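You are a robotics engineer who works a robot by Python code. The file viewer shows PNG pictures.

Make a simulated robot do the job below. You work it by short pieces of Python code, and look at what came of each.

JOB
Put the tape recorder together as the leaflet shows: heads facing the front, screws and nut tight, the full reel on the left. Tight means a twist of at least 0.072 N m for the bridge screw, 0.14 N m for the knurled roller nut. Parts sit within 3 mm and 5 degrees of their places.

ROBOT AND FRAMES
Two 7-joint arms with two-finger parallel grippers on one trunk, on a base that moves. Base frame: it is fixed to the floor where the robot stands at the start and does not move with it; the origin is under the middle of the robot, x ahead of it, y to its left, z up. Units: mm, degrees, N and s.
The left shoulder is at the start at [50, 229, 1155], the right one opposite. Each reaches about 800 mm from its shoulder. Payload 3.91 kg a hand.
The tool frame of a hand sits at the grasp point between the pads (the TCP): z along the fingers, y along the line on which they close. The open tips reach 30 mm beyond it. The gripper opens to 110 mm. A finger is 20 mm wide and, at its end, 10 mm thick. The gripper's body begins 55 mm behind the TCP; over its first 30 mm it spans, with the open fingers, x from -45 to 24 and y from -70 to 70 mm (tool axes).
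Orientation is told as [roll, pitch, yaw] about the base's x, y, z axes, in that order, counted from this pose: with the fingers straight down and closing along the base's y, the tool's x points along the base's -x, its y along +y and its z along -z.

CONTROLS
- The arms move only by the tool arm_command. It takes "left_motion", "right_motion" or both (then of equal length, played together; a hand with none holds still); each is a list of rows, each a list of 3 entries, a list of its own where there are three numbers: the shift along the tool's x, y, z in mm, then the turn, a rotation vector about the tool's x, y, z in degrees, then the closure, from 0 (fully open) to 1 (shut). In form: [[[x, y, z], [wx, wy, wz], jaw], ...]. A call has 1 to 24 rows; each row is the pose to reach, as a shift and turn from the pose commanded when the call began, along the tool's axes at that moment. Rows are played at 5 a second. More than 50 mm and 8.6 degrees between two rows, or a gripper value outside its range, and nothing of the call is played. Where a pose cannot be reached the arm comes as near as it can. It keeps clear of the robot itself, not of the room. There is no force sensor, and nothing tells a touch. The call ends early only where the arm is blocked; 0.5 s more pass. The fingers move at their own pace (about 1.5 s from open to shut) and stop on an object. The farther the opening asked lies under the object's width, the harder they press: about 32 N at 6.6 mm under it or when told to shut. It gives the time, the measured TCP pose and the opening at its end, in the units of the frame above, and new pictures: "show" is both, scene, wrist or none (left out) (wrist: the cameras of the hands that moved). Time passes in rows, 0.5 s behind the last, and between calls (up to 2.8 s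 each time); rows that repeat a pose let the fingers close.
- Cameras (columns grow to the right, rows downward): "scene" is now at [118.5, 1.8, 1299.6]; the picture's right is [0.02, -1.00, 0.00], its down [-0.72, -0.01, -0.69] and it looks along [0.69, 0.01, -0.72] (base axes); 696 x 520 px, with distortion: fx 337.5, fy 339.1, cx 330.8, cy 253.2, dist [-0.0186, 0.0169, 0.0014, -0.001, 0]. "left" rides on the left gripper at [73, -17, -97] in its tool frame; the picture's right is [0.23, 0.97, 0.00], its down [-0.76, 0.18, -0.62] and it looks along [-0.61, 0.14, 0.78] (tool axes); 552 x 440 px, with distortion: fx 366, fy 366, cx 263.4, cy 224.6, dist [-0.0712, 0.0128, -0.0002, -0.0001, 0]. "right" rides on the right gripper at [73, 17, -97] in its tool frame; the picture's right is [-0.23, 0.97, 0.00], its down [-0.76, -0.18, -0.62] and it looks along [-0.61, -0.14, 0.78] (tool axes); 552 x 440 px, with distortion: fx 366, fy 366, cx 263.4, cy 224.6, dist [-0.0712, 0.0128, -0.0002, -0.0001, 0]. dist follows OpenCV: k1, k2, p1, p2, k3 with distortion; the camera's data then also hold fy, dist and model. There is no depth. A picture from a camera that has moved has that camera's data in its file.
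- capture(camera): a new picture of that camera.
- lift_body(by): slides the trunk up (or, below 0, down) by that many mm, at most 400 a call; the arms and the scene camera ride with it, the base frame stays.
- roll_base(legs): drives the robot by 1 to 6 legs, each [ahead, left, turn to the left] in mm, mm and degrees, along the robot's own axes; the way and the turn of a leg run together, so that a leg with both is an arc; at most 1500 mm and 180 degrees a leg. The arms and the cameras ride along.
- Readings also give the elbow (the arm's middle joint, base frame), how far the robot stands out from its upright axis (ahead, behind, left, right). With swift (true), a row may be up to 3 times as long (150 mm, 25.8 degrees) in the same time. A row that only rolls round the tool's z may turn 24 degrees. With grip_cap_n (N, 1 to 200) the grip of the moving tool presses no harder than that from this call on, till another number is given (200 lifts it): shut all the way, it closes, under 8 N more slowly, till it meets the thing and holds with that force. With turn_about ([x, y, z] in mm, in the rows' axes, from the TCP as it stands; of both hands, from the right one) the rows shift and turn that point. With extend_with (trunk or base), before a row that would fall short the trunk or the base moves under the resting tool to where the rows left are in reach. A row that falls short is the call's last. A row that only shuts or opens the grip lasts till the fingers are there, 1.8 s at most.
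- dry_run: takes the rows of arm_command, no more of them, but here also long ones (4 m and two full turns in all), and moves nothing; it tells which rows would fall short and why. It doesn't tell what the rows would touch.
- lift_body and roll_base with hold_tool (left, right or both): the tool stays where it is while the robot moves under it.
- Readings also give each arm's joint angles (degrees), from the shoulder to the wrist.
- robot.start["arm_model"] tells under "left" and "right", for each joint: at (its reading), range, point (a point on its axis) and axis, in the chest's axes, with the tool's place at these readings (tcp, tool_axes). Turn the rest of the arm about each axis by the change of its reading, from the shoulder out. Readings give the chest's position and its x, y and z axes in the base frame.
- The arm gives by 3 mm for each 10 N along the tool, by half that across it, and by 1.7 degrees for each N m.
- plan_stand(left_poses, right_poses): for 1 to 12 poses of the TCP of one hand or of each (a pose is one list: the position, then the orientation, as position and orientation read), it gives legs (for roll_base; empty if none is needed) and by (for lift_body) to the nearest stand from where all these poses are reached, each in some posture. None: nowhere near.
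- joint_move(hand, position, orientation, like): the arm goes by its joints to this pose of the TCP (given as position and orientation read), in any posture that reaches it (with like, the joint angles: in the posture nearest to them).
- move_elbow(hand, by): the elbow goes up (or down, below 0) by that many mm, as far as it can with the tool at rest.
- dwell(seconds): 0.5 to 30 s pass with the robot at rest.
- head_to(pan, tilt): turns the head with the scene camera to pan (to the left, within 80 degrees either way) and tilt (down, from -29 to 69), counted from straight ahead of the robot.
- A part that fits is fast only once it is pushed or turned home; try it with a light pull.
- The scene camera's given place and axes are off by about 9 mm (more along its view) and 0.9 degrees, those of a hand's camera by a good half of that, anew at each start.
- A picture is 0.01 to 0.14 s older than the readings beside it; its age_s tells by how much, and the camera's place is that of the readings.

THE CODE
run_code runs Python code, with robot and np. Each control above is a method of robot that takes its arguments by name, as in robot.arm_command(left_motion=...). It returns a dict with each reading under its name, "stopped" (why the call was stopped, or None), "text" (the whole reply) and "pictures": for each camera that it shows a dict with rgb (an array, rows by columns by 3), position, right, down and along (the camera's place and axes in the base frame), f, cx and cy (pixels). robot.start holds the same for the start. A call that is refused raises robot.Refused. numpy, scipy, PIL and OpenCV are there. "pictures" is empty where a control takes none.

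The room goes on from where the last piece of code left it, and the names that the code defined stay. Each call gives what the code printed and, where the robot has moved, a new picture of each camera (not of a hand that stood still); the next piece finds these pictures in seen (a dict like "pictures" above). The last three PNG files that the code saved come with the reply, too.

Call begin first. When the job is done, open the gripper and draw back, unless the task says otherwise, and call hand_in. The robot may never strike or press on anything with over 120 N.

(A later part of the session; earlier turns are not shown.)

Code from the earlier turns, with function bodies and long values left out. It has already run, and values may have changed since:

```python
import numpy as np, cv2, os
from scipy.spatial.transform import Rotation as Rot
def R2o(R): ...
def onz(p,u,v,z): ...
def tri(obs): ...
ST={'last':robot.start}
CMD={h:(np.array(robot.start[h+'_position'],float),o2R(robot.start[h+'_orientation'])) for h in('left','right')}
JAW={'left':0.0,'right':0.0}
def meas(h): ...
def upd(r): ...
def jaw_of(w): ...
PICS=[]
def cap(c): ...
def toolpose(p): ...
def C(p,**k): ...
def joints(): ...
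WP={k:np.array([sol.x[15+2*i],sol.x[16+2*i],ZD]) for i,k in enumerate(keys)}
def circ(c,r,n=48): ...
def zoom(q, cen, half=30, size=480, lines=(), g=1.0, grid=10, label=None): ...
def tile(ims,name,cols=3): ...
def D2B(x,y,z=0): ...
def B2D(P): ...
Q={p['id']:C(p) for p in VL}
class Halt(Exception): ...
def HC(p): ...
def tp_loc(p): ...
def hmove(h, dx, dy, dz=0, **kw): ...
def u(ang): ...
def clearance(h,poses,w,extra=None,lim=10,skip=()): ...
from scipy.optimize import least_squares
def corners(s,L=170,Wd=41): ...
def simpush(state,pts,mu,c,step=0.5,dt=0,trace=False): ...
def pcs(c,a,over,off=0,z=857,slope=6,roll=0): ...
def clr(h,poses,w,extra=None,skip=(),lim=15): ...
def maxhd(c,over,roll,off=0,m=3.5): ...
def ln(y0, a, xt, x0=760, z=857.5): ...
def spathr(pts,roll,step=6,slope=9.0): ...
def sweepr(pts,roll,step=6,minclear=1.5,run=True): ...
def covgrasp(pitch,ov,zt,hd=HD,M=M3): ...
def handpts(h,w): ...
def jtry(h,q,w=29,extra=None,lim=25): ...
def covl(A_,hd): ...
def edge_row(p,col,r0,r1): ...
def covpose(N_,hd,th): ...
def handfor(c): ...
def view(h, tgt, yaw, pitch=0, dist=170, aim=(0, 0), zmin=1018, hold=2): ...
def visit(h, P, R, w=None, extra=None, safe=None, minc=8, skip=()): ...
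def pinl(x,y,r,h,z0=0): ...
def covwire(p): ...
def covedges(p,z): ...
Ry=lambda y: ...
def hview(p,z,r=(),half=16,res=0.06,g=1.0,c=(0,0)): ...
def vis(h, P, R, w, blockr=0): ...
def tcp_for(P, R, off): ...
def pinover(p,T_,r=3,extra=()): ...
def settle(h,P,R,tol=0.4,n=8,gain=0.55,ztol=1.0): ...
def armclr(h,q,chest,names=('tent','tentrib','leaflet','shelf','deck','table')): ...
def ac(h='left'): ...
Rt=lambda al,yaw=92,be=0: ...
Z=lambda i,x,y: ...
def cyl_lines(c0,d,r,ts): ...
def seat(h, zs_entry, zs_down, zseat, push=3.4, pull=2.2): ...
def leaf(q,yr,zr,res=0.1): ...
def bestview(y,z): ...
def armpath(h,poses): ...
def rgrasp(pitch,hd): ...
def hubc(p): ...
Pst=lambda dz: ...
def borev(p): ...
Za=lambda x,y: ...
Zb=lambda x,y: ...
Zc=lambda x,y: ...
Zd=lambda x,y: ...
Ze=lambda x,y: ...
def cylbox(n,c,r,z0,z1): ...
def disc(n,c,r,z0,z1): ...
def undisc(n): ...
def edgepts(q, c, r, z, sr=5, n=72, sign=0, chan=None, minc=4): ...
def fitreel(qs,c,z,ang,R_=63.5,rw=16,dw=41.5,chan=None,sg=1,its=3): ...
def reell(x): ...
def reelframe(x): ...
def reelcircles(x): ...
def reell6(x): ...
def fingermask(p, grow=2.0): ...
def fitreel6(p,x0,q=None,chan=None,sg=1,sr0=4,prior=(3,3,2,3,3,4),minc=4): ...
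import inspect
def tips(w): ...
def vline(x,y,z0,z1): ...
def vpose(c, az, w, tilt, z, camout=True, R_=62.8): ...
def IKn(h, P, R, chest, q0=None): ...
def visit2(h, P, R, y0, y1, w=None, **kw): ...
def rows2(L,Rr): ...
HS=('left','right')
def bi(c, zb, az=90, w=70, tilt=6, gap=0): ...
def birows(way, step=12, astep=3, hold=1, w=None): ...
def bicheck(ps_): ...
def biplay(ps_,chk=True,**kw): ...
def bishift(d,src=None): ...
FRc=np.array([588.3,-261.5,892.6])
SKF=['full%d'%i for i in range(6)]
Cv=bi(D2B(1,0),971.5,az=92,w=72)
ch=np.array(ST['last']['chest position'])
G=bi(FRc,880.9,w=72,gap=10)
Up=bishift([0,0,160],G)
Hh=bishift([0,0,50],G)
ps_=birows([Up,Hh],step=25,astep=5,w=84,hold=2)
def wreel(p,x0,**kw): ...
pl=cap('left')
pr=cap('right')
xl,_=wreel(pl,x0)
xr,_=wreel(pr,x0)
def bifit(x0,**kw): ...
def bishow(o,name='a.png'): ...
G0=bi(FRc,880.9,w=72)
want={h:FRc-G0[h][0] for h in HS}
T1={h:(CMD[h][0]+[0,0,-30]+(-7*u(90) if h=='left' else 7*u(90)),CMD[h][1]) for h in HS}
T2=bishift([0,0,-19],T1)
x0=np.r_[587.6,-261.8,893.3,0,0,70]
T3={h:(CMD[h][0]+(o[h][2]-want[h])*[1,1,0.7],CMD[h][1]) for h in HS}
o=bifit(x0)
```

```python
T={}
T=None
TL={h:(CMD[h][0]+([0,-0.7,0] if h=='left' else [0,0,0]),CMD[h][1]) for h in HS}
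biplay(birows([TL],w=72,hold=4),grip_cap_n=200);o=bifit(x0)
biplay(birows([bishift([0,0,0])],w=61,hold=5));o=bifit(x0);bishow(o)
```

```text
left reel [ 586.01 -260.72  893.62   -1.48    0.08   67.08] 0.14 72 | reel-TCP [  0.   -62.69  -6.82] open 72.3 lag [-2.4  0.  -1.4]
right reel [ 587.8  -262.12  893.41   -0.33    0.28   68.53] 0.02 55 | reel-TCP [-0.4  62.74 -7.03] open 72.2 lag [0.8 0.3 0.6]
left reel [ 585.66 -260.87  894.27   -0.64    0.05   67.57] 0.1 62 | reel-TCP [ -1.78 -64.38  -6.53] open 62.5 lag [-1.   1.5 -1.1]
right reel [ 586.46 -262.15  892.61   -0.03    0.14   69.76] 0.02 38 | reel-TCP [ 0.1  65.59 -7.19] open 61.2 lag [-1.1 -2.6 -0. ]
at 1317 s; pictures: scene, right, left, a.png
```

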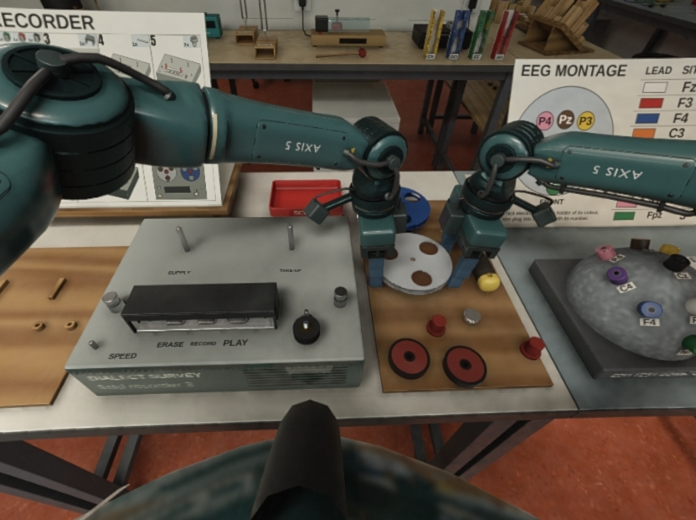

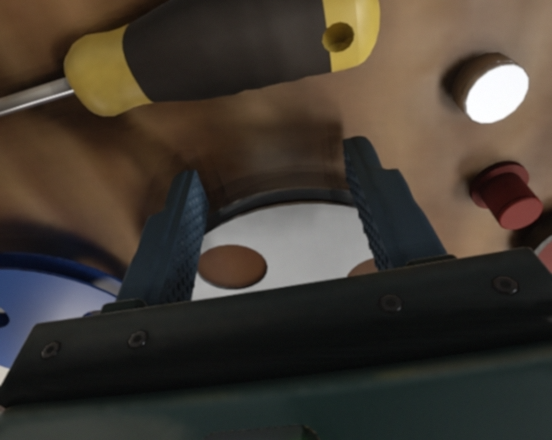

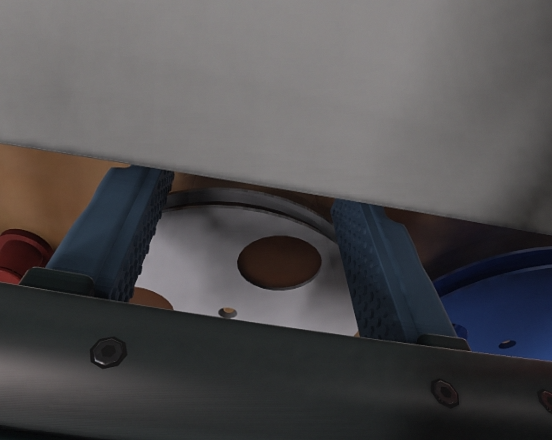

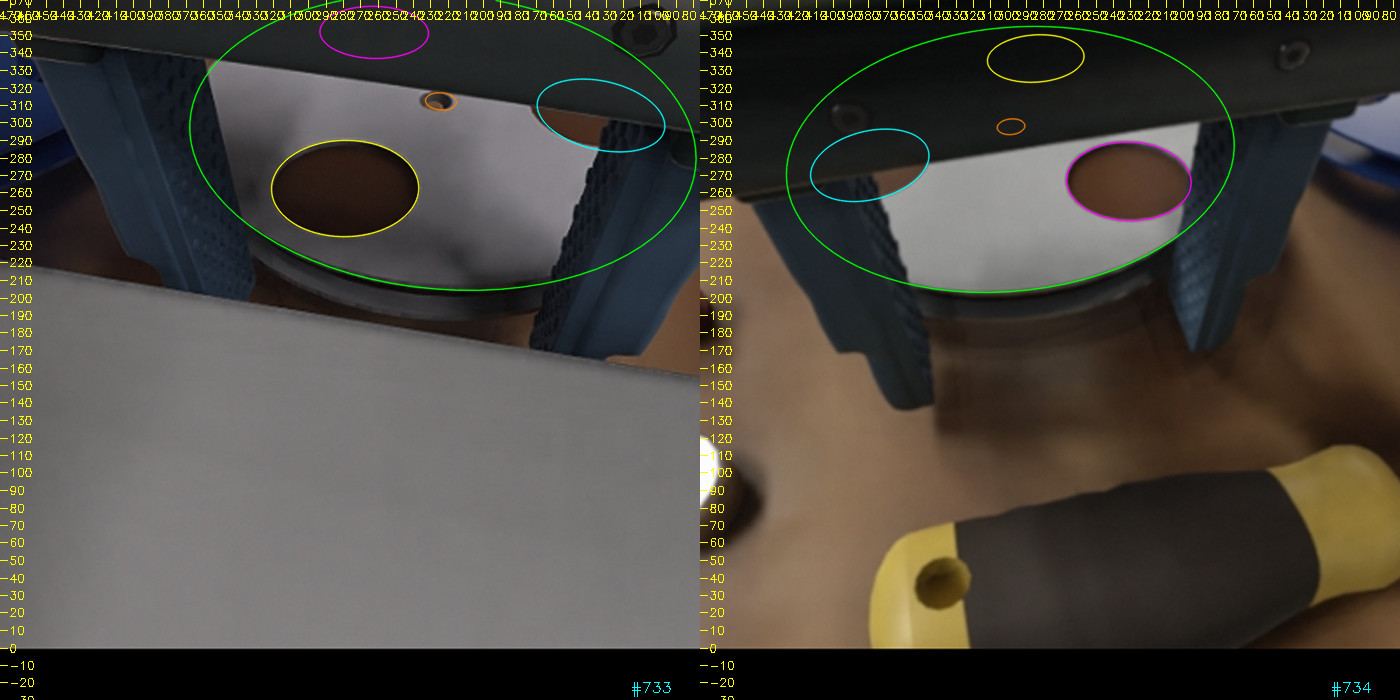

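```python
ims=[]
for dz in (4,11):
    biplay(birows([bishift([0,0,dz])],step=2,hold=2));x0[2]+=dz;x0[5]=68.5;o=bifit(x0)
    ims+=[zoom(C(o[h][0]),[276,230],half=130,size=520,lines=reell6(o[h][1])) for h in HS]
    if abs(o['right'][2][2]+7.2)>1.8: print('not following');break
tile(ims,'a.png',2)
```

```text
left reel [ 585.59 -260.67  897.74   -1.03    0.41   67.36] 0.11 62 | reel-TCP [ -1.79 -64.69  -6.61] open 62.5 lag [-1.   2.1 -1.5]
right reel [ 588.07 -262.67  896.87   -0.25   -0.27   69.1 ] 0.03 38 | reel-TCP [ 0.24 64.56 -6.3 ] open 61.2 lag [ 0.4 -2.1 -0.7]
left reel [ 586.18 -259.92  908.76   -0.99    0.32   67.49] 0.11 62 | reel-TCP [ -1.79 -64.51  -6.41] open 62.0 lag [-0.4  2.6 -1.7]
right reel [ 587.38 -261.19  908.36   -0.11   -0.13   69.1 ] 0.02 37 | reel-TCP [ 0.55 65.   -6.73] open 61.4 lag [-0.6 -1.   0.2]
at 1319 s; pictures: scene, right, left, a.png
```

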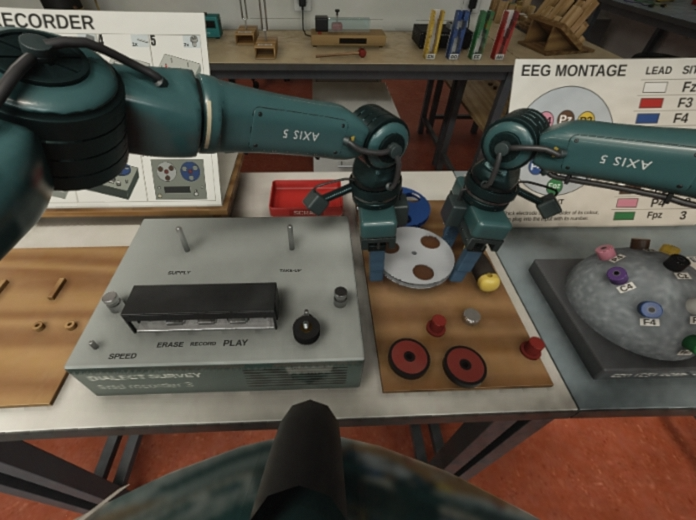

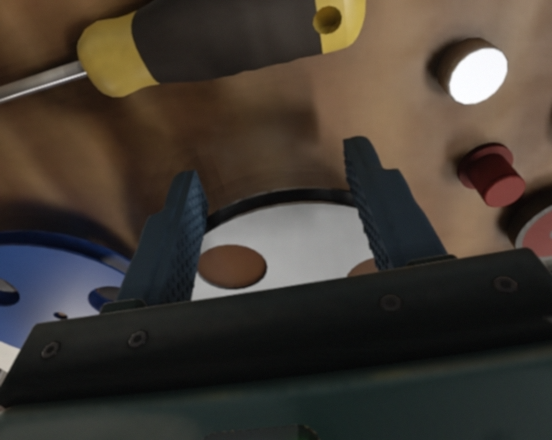

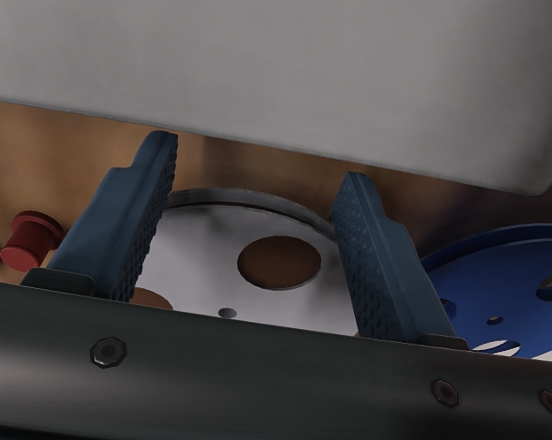

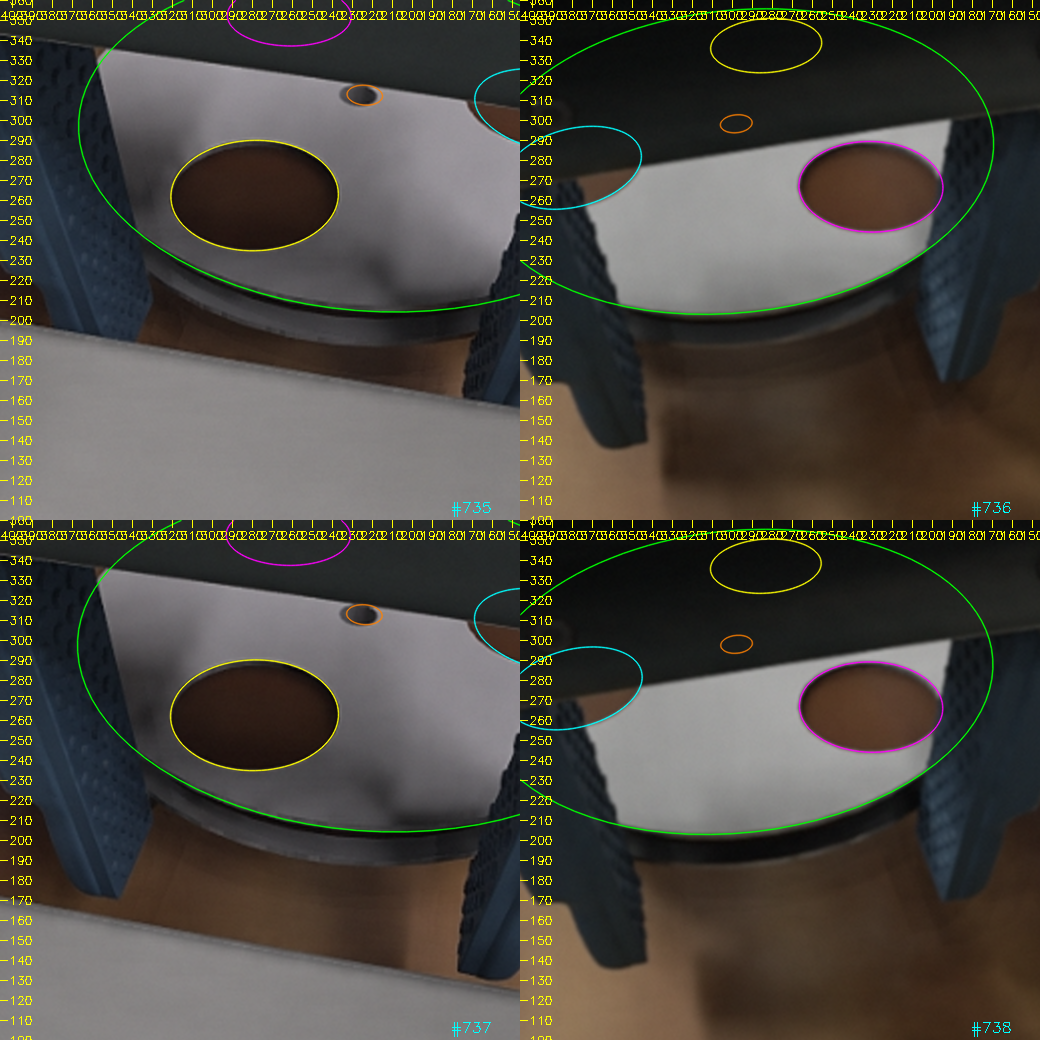

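```python
Tq={h:(CMD[h][0]+[0,-1.3 if h=='left' else 1.3,0],CMD[h][1]) for h in HS}
biplay(birows([Tq],hold=1))
for dz in (40,72):
    biplay(birows([bishift([0,0,dz])],step=7,hold=2));x0[2]+=dz;x0[1]=-260.8;o=bifit(x0)
print(ST['last']['chest position']);joints()
```

```text
left reel [ 585.63 -258.52  948.74   -0.58    0.32   67.46] 0.12 61 | reel-TCP [ -1.77 -64.31  -6.63] open 61.5 lag [-1.   5.1 -1.5]
right reel [ 587.68 -261.01  948.18    0.31    0.2    69.81] 0.04 38 | reel-TCP [ 0.15 65.   -6.58] open 61.7 lag [ 0.1 -2.2 -0.1]
left reel [ 584.43 -259.96 1021.     -0.95    0.41   67.47] 0.15 62 | reel-TCP [ -1.68 -64.76  -6.76] open 61.8 lag [-2.3  4.1 -1.1]
right reel [ 587.66 -260.79 1020.3     0.06    0.14   69.74] 0.03 38 | reel-TCP [ 0.27 64.8  -6.63] open 61.9 lag [-0.  -1.7  0.1]
[89.7, -113.8, 1151.6]
left [108.6, -2.7, -106.6, 64.5, -63.2, 78.3, 152.4] elbow [435.2, 82.8, 1244.6]
right [103.9, 45.2, -98.0, 92.4, -76.2, 87.4, 136.7] elbow [365.7, -550.7, 1204.3]
chest [89.7, -113.8, 1151.6]
at 1325 s; pictures: scene, right, left
```

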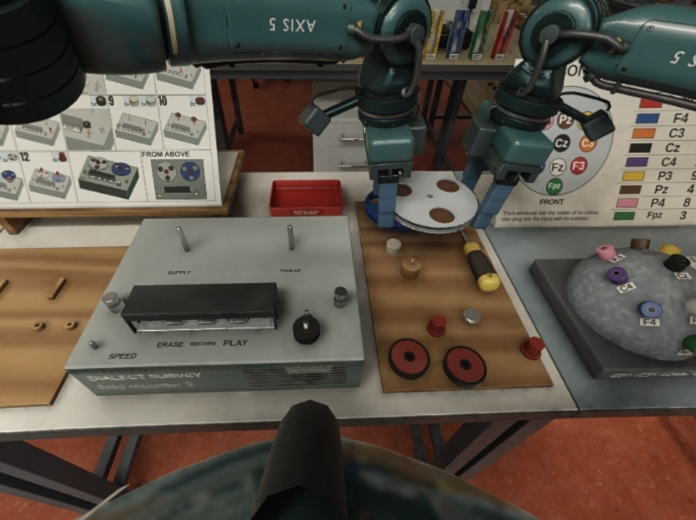

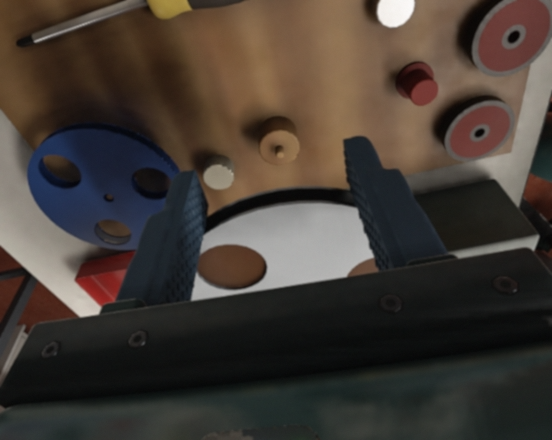

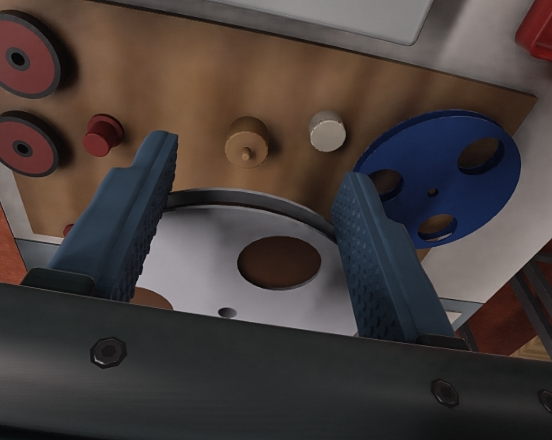

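```python
pkL,pkR=o['left'][0],o['right'][0]
undisc('full');cylbox('ped1',[588,-261.5],15,857,890);cylbox('knob',[647.5,-242.5],13,857,876)
biplay(birows([bishift([-30,70,0])],step=8,hold=2));x0[:2]+=[-30,70];o=bifit(x0)
biplay(birows([bishift([-30,70,0])],step=8,hold=2));x0[:2]+=[-30,70];o=bifit(x0);joints()
```

```text
left reel [ 556.19 -192.18 1020.72   -1.33    0.89   67.3 ] 0.14 62 | reel-TCP [ -1.8  -64.48  -6.3 ] open 61.8 lag [-0.4  1.6 -1.9]
right reel [ 558.64 -191.72 1019.58   -0.1    -0.1    69.57] 0.02 38 | reel-TCP [ 0.38 65.   -7.06] open 61.9 lag [ 0.8 -2.9 -0.2]
left reel [ 525.39 -119.26 1021.1    -0.81    0.09   67.56] 0.14 62 | reel-TCP [ -1.7  -64.37  -6.54] open 61.8 lag [-1.3  4.4 -1.2]
right reel [ 528.06 -121.34 1020.09   -0.32   -0.43   68.91] 0.03 38 | reel-TCP [ 0.6  64.13 -6.31] open 61.7 lag [ 0.  -1.6 -0.4]
left [115.3, 25.6, -109.5, 100.5, -67.0, 73.7, 158.2] elbow [402.2, 230.6, 1267.2]
right [105.6, 29.7, -97.5, 101.4, -74.8, 82.8, 160.6] elbow [409.9, -480.7, 1222.4]
chest [89.4, -114.5, 1151.3]
at 1330 s; pictures: scene, right, left
```

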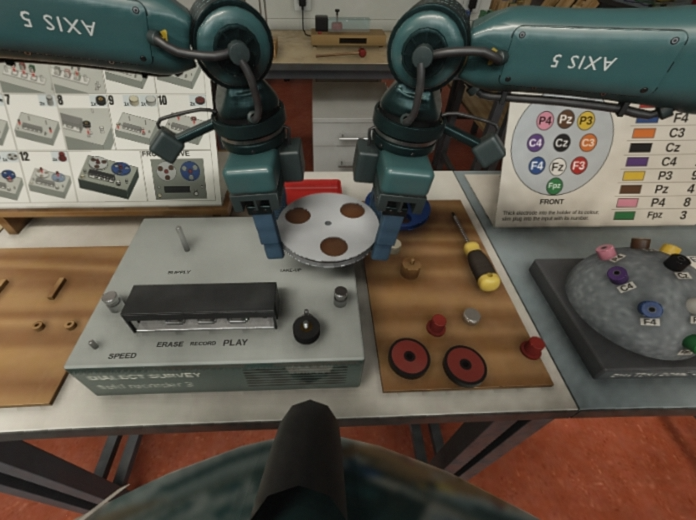

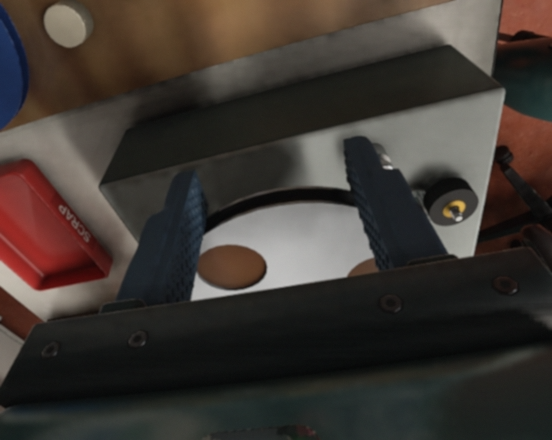

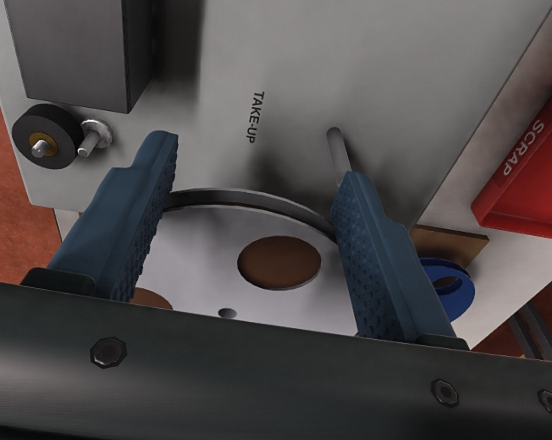

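```python
def walk(dx,dy):
    c0=np.array(ST['last']['chest position']);r=upd(robot.roll_base(legs=[[dx,dy,0]]));c1=np.array(r['chest position'])
    d=c1-c0;print('walked',d,r['stopped'],r['robot x, y, heading'],r['chest axes'][0])
    dd=np.array([dx,dy,0.]);e=(d-dd)*[1,1,0]
    if np.linalg.norm(e)>2: dd+=e
    for h in HS: CMD[h]=(CMD[h][0]+dd,CMD[h][1])
    if r['stopped']: raise Halt(r['stopped'])
walk(-80,125);x0[:2]+=[-80,125];o=bifit(x0)
Cc=D2B(1,0);print(Cc)
```

```text
walked [-80.9 124.6  -0.9] None [8.2, 12.9, -0.1] [1.0, 0.0009, 0.0002]
left reel [ 444.27    5.04 1020.77   -0.78    0.08   67.61] 0.12 62 | reel-TCP [ -1.65 -64.35  -6.57] open 62.0 lag [-2.5  3.7 -1.5]
right reel [ 444.64    4.34 1020.65   -0.17   -0.17   69.55] 0.01 37 | reel-TCP [ 0.48 64.93 -7.13] open 61.7 lag [-3.3 -1.7  0.9]
[447.33  26.9  933.  ]
at 1335 s; pictures: scene, right, left
```

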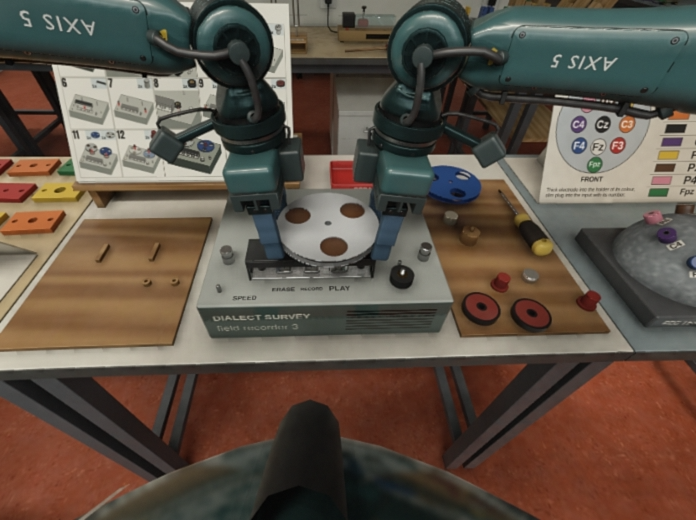

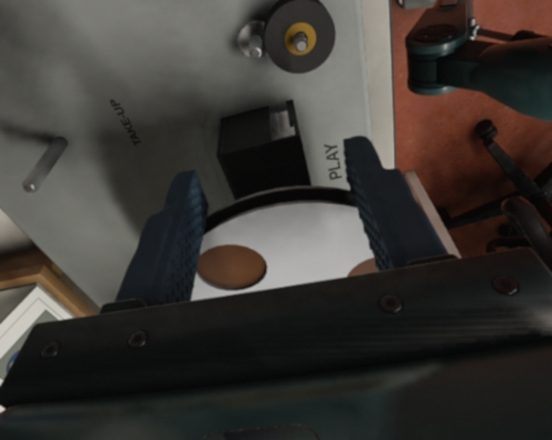

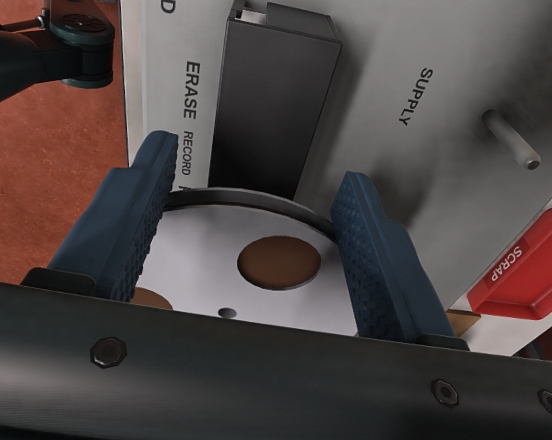

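```python
biplay(birows([bishift([1.8,22,0])],step=8,hold=2));x0[:2]=[447,26.8];o=bifit(x0)
def bitool():
    out={}
    for h in HS:
        p=cap(h);a,R=tp_loc(p);out[h]=a;print(' ',h,'loc',np.round(a,1),'deck',np.round(B2D(a),1),'lag',np.round(a-CMD[h][0],1),'words',p['nw'])
    m=(out['left']+out['right'])/2;print('  mid',np.round(m,1),'deck',np.round(B2D(m),1));return m
m=bitool()
ps_=birows([bishift([447.3-m[0],26.9-m[1],-33])],step=6,hold=2)
for h in HS: print(clr(h,ps_[h],61))
biplay(ps_);x0[2]-=33;o=bifit(x0);m=bitool()
```

```text
left reel [ 445.56   26.64 1021.52   -0.47    0.22   67.47] 0.11 62 | reel-TCP [ -1.81 -63.93  -6.36] open 62.1 lag [-2.8  2.9 -1. ]
right reel [ 446.84   25.75 1020.06   -0.14   -0.28   69.38] 0.02 37 | reel-TCP [ 0.49 64.59 -6.73] open 61.7 lag [-2.9 -2.  -0.1]
Traceback (most recent call last):
  File "code30", line 4, in tp_loc
    loc(p);a,R=toolpose(p);d=p['locd'];q=loc(p);t=TC(p)
    ~~~^^^
  File "code21", line 9, in loc
    o=getobs(p);q=C(p);d=np.zeros(6)
  File "code46", line 18, in getobs
    uv,mx=matchlm(q,k,s)
          ~~~~~~~^^^^^^^
  File "code46", line 6, in matchlm
    P=WP[k];hx,hy=HS[k];T=TPL[k]
                  ~~^^^
TypeError: tuple indices must be integers or slices, not str
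at 1337 s; pictures: scene, right, left
```

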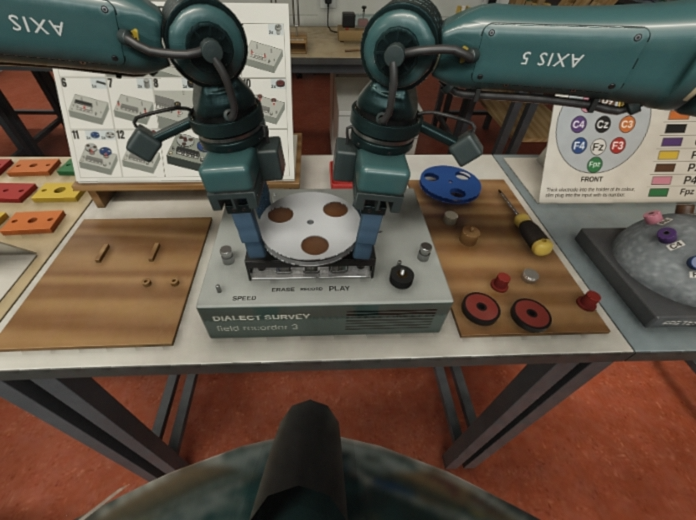

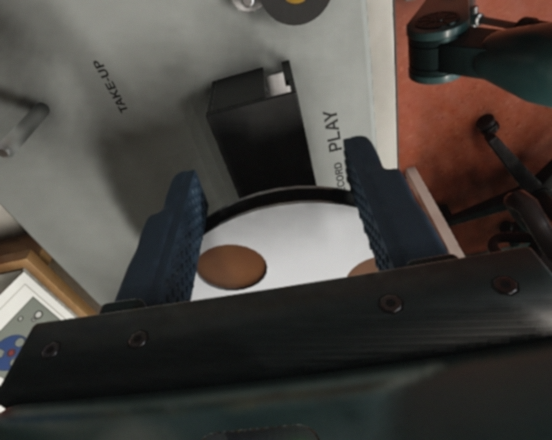

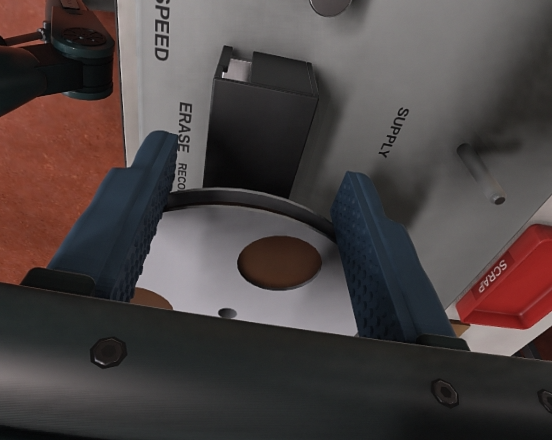

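```python
import linecache,re
HH=('left','right')
for n in ('bi','birows','bicheck','biplay','bishift','bifit','bishow','walk','bitool'):
    src=inspect.getsource(globals()[n]).replace('HS','HH');fn='fix_'+n;linecache.cache[fn]=(len(src),None,src.splitlines(True),fn);exec(compile(src,fn,'exec'),globals())
HS={k:((4,8) if k[0]=='h' else (5.6,8.6) if k[-2]=='_' else (7,19)) for k in WP}
def T(*a):
    obs=[(Q[a[i]] if a[i] in Q else C(PICS[a[i]]),a[i+1],a[i+2]) for i in range(0,len(a),3)]
    X,r=tri(obs);print(X,r);return X
m=bitool()
ps_=birows([bishift([447.3-m[0],26.9-m[1],-33])],step=6,hold=2)
cs=[clr(h,ps_[h],61) for h in HH];print(cs)
if min(c[0] for c in cs)>2.5 and abs(447.3-m[0])<4:
    biplay(ps_);x0[2]-=33;o=bifit(x0);m=bitool()
```

```text
left loc [ 447.1   91.5 1027.5] deck [ 3.  64.6 94.5] lag [-3.1  3.8 -1.3] words 5
  right loc [ 446.4  -39.5 1027.5] deck [ -2.2 -66.3  94.5] lag [-2.8 -2.6  0.7] words 5
  mid [ 446.8   26.  1027.5] deck [ 0.4 -0.9 94.5]
[(1.7, ('finger', 'bridge')), (6.8, ('finger', 'bridge'))]
at 1337 s; pictures: none, as the robot has not moved
```

```python
for h in HH: CMD[h]=(CMD[h][0]+[-2.9,0,0],CMD[h][1])
ps_=birows([bishift([0.8,0.9,-33])],step=6,hold=2)
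cs=[clr(h,ps_[h],61) for h in HH];print(cs)
if min(c[0] for c in cs)>2.5:
    biplay(ps_);x0[2]-=33;o=bifit(x0);m=bitool()
```

```text
[(4.4, ('finger', 'bridge')), (5.7, ('finger', 'bridge'))]
left reel [446.28  28.54 988.4   -0.77   0.04  67.7 ] 0.1 62 | reel-TCP [ -1.55 -64.14  -6.27] open 62.1 lag [-0.3  4.1 -1.2]
right reel [448.1   26.16 986.94  -0.19   0.04  69.96] 0.03 38 | reel-TCP [ 0.17 64.87 -7.05] open 61.7 lag [ 0.8 -2.8  0.1]
  left loc [447.5  92.  994.5] deck [ 3.4 65.1 61.5] lag [-0.6  3.5 -1.4] words 5
  right loc [447.7 -38.7 994.2] deck [ -0.9 -65.5  61.2] lag [ 0.5 -2.7  0.4] words 3
  mid [447.6  26.7 994.3] deck [ 1.2 -0.2 61.3]
at 1338 s; pictures: scene, right, left
```

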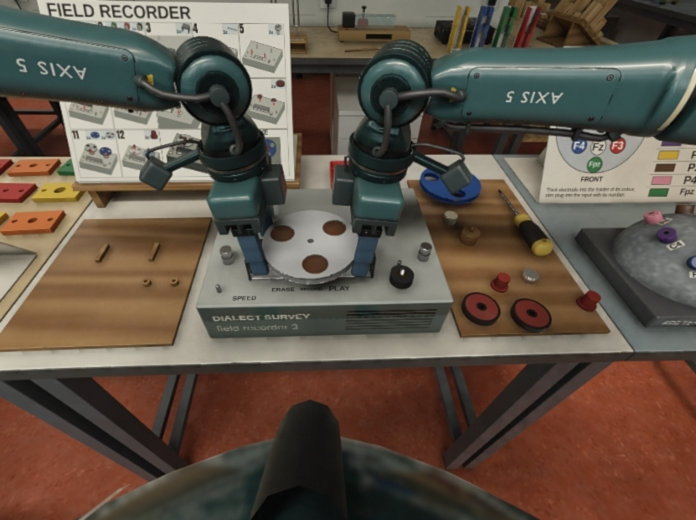

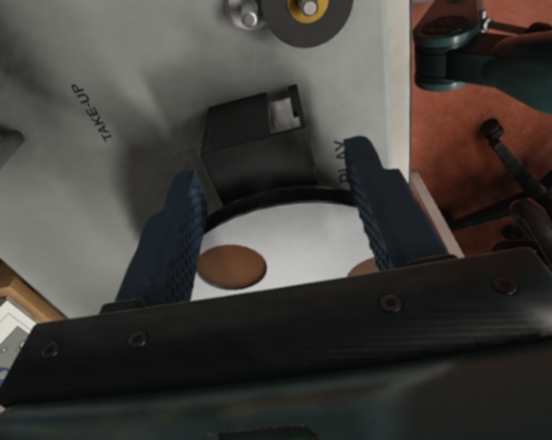

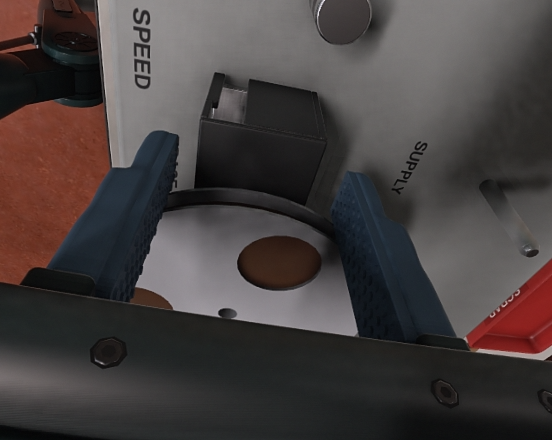

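```python
z0=m[2];cm0=np.mean([CMD[h][0][2] for h in HH])
for i in range(6):
    biplay(birows([bishift([0,0,-1.3])],hold=1),chk=False);m=bitool();lag=(m[2]-z0)-(np.mean([CMD[h][0][2] for h in HH])-cm0);print('lag',round(lag,2))
    if lag>0.7: break
x0[2]=m[2]-6.7;o=bifit(x0)
```

```text
left loc [448.3  92.4 993.6] deck [ 4.2 65.4 60.6] lag [ 0.2  3.8 -0.9] words 5
  right loc [448.2 -38.3 993.3] deck [ -0.4 -65.2  60.3] lag [ 1.1 -2.4  0.8] words 3
  mid [448.2  27.  993.5] deck [ 1.9  0.1 60.5]
lag 0.44
  left loc [447.9  91.7 992.1] deck [ 3.8 64.7 59.1] lag [-0.2  3.1 -1.2] words 5
  right loc [447.9 -39.  991.7] deck [ -0.7 -65.9  58.7] lag [ 0.8 -3.   0.5] words 3
  mid [447.9  26.4 991.9] deck [ 1.5 -0.6 58.9]
lag 0.17
  left loc [448.   91.9 991.5] deck [ 3.9 64.9 58.5] lag [-0.1  3.3 -0.5] words 4
  right loc [447.7 -38.9 991.2] deck [ -0.8 -65.8  58.2] lag [ 0.6 -3.   1.2] words 3
  mid [447.9  26.5 991.3] deck [ 1.5 -0.4 58.3]
lag 0.89
left reel [446.4   28.74 984.86  -0.59   0.04  67.65] 0.11 62 | reel-TCP [ -1.68 -63.97  -6.24] open 62.0 lag [-0.   4.1 -0.9]
right reel [448.16  26.77 984.47  -0.29  -0.04  69.74] 0.01 38 | reel-TCP [ 0.33 64.65 -6.92] open 61.8 lag [ 0.7 -1.9  1.4]
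at 1340 s; pictures: scene, right
```

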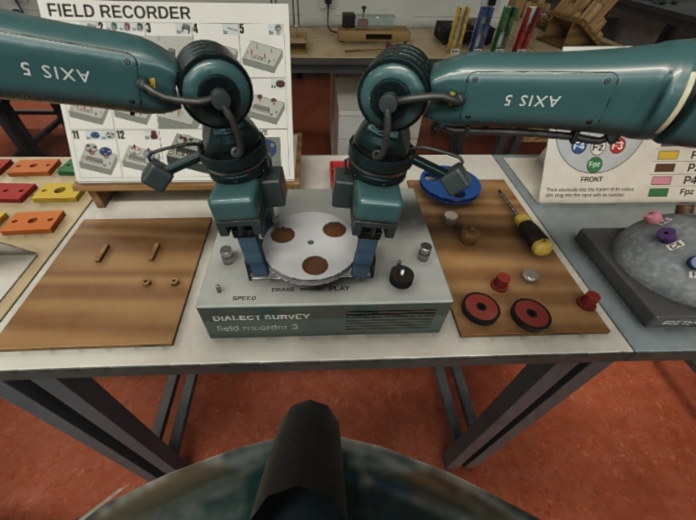

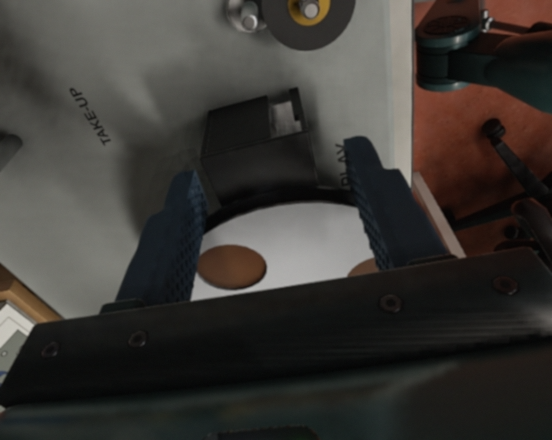

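```python
biplay(birows([bishift([0,0,-0.8])],hold=1),chk=False);m=bitool()
biplay(birows([bishift([0,0,0])],w=88,hold=4),chk=False)
To={h:(CMD[h][0]+[0,4 if h=='left' else -4,0],CMD[h][1]) for h in HH}
biplay(birows([To,bishift([0,0,45],To)],step=10,hold=2));x0=np.r_[447.5,27,984.3,0,0,69];o=bifit(x0);bishow(o)
```

```text
left loc [448.   91.9 991.5] deck [ 3.9 65.  58.5] lag [-0.1  3.3  0.3] words 5
  right loc [447.6 -38.9 991.3] deck [ -1.  -65.8  58.3] lag [ 0.5 -3.   2.1] words 3
  mid [447.8  26.5 991.4] deck [ 1.5 -0.4 58.4]
left reel [447.48  27.31 983.39  -0.16  -0.02  75.23] 0.1 203 | reel-TCP [  0.17 -64.47 -50.9 ] open 87.7 lag [-0.8 -0.8 -1.9]
right reel [447.81  27.3  983.95   0.38  -0.    75.29] 0.1 138 | reel-TCP [  0.34  65.8  -51.74] open 87.9 lag [0.3 1.4 1.6]
at 1344 s; pictures: scene, right, left, a.png
```

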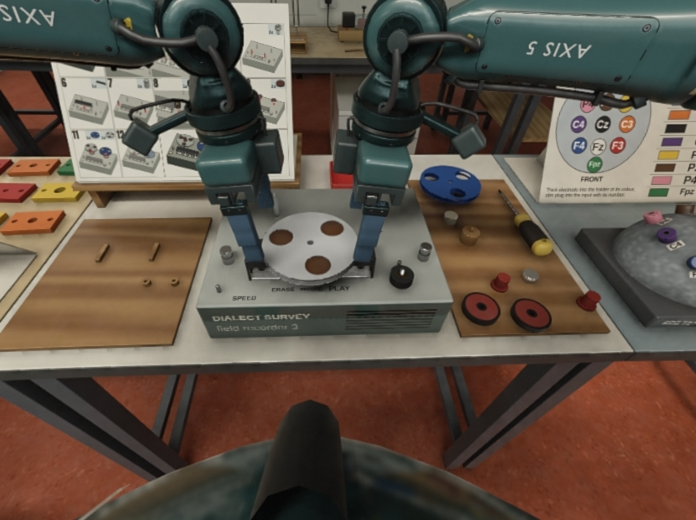

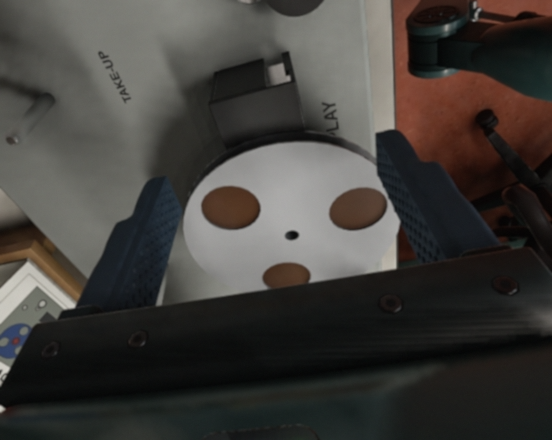

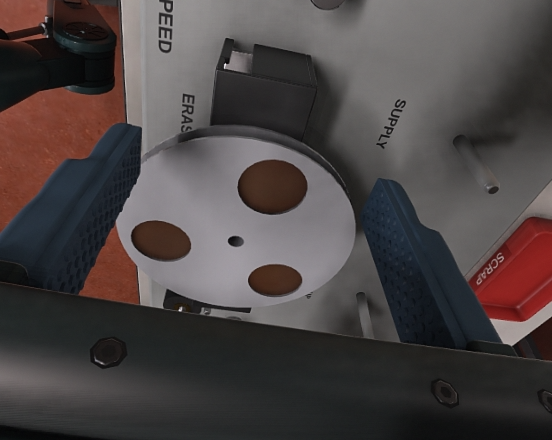

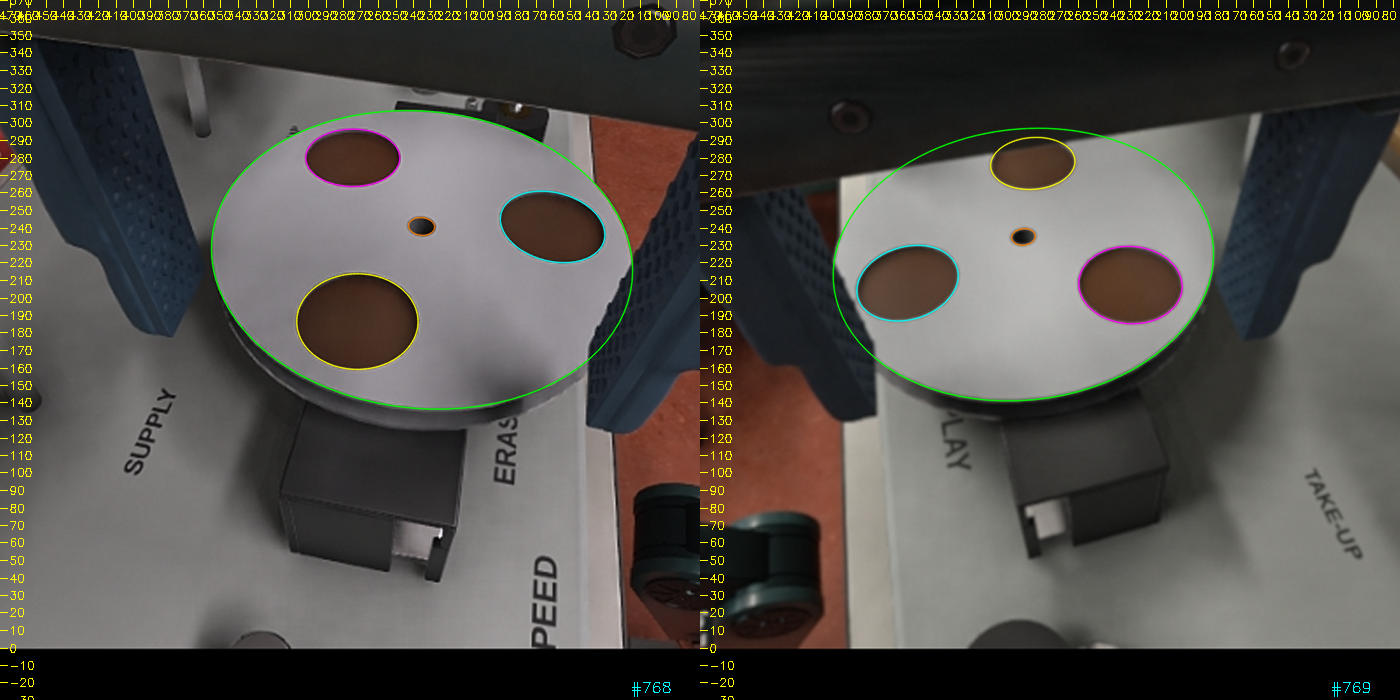

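```python
disc('full',[447.6,27.3],63.6,971.5,984)
To={'left':(CMD['left'][0]+[0,120,45],CMD['left'][1]),'right':(CMD['right'][0]+[20,-160,45],CMD['right'][1])}
biplay(birows([bishift([0,0,25]),To],step=30,hold=1))
tile([zoom(C(pkL),[647.5,-242.5,874],half=40,size=640,g=0.7,lines=[circ([647.5,-242.5,874],12.5),circ([647.5,-242.5,857.5],12.5)]),zoom(C(pkR),[647.5,-242.5,874],half=40,size=640,g=0.7,lines=[circ([647.5,-242.5,874],12.5),circ([647.5,-242.5,857.5],12.5)])],'a.png',2)
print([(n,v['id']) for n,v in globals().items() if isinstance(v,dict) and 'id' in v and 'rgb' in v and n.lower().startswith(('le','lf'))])
```

```text
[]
at 1346 s; pictures: scene, right, left, a.png
```

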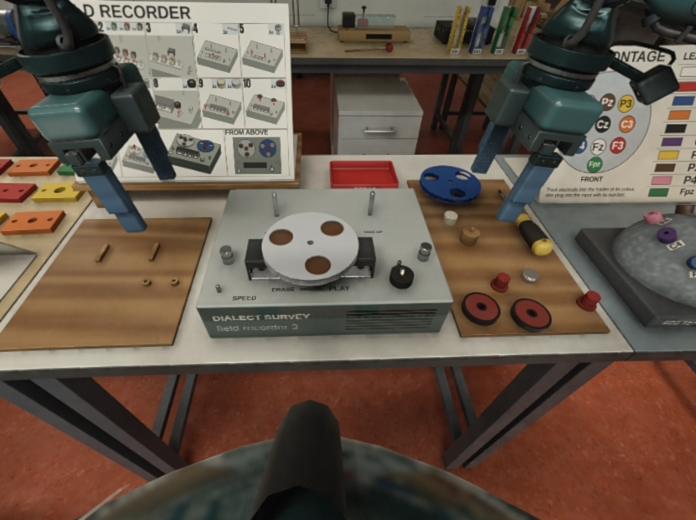

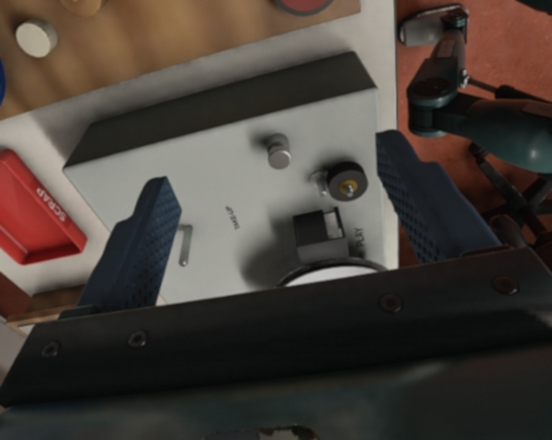

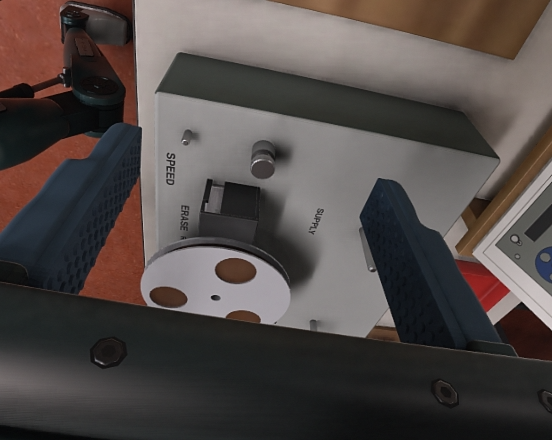

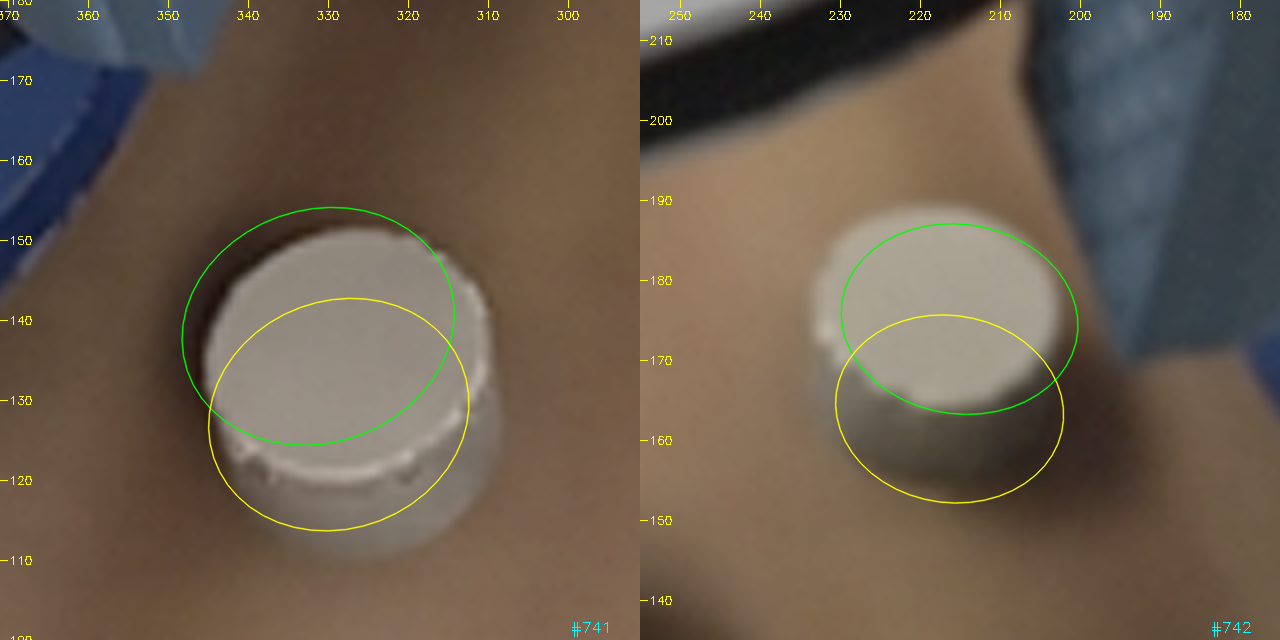

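```python
KN=T(741,327.5,135.5,742,218,176.8)
cylbox('knob',KN,13.2,857,KN[2])
visit2('right',np.array([600,-240,1040.]),Ry(0),-270,0,w=42)
P=np.r_[KN[:2],KN[2]+55];k=visit('right',P,Ry(0),w=42)
a=toolpose(k)[0];print(a);joints()
tile([hview(k,KN[2]-a[2],r=(13,),half=22,res=0.07)],'a.png')
```

```text
[ 644.81 -240.32  873.32] [0.93, 0.93]
right pos [ 599.8 -238.5 1040.1] ori [0.1 0.  0.2] open 41.6 err [-0.2  1.5  0.1] t 1354.9 stopped None
[ 646.11 -238.63  930.95]
left [121.8, 48.2, -109.6, 104.4, -65.4, 85.0, 142.1] elbow [248.9, 455.9, 1263.9]
right [86.6, 21.0, -88.9, 38.9, -91.9, 87.5, -162.1] elbow [353.7, -310.6, 1134.1]
chest [8.4, 9.9, 1151.1]
at 1356 s; pictures: scene, right, a.png
```

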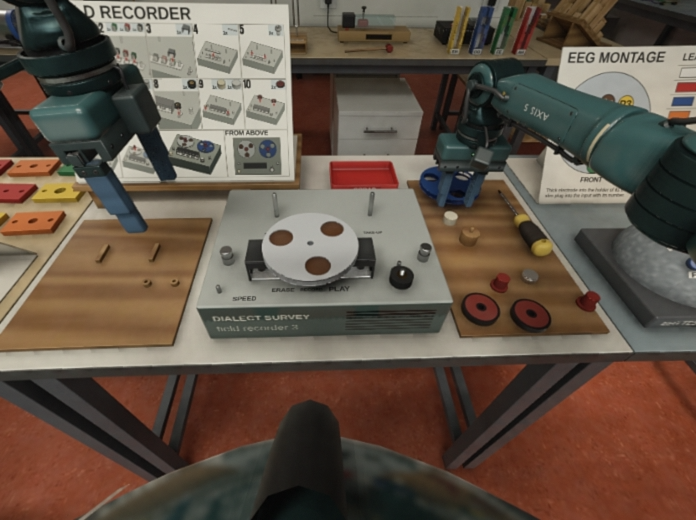

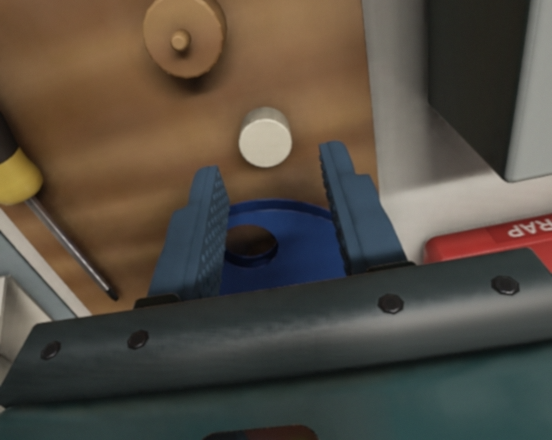

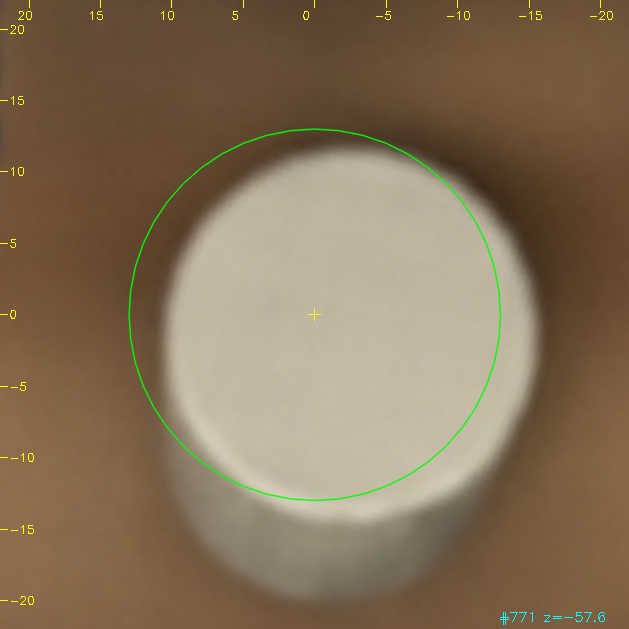

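```python
def hcirc(p,c,z,r,sr=2.5,sign=-1,chan=None,arc=None,free=False,minc=4,q=None):
    # circle in the hand frame at height z; returns centre and radius
    q=HC(p) if q is None else q;c=np.array(c[:2],float);m=fingermask(p,1.0)
    for it in range(2):
        e=edgepts(q,c,r,z,sr=sr if it==0 else 1.3,n=90,sign=sign,chan=chan,minc=minc)
        e=[a for a in e if not m[int(a[1]),int(a[0])]];P=np.array([onz(q,*a,z)[:2] for a in e])
        if arc is not None:
            an=np.degrees(np.arctan2(*(P-c).T[::-1]));P=P[np.abs(an)<arc]
        s=least_squares(lambda x:np.r_[np.linalg.norm(P-x[:2],axis=1)-x[2],(0.05 if free else 30)*(x[2]-r)],np.r_[c,r],loss='cauchy',f_scale=0.15);c=s.x[:2]
    return np.round(s.x,2),round(float(np.median(np.abs(s.fun))),2),len(P)
print(hcirc(k,[-1.5,-2.5],-57.6,13,free=True))
hmove('right',-1.5,-2.5,-25,hold=1,quiet=True);k=cap('right');a=toolpose(k)[0];f=hcirc(k,[0,0],KN[2]-a[2],13,free=True);print(a,f)
hmove('right',f[0][0]*0.8,f[0][1]*0.8,890.3-a[2],hold=2,quiet=True,step=6);k=cap('right');a=toolpose(k)[0];f=hcirc(k,[0,0],KN[2]-a[2],13,free=True);print(a,f)
tile([hview(k,KN[2]-a[2],r=(13,),half=22,res=0.07)],'a.png')
```

```text
(array([-1.51, -2.54, 12.99]), 0.02, 90)
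[ 642.6  -242.31  905.5 ] (array([ 1.12,  1.55, 12.97]), 0.04, 90)
[ 646.11 -239.32  890.91] (array([-1.44, -0.83, 13.06]), 0.05, 90)
at 1358 s; pictures: scene, right, a.png
```

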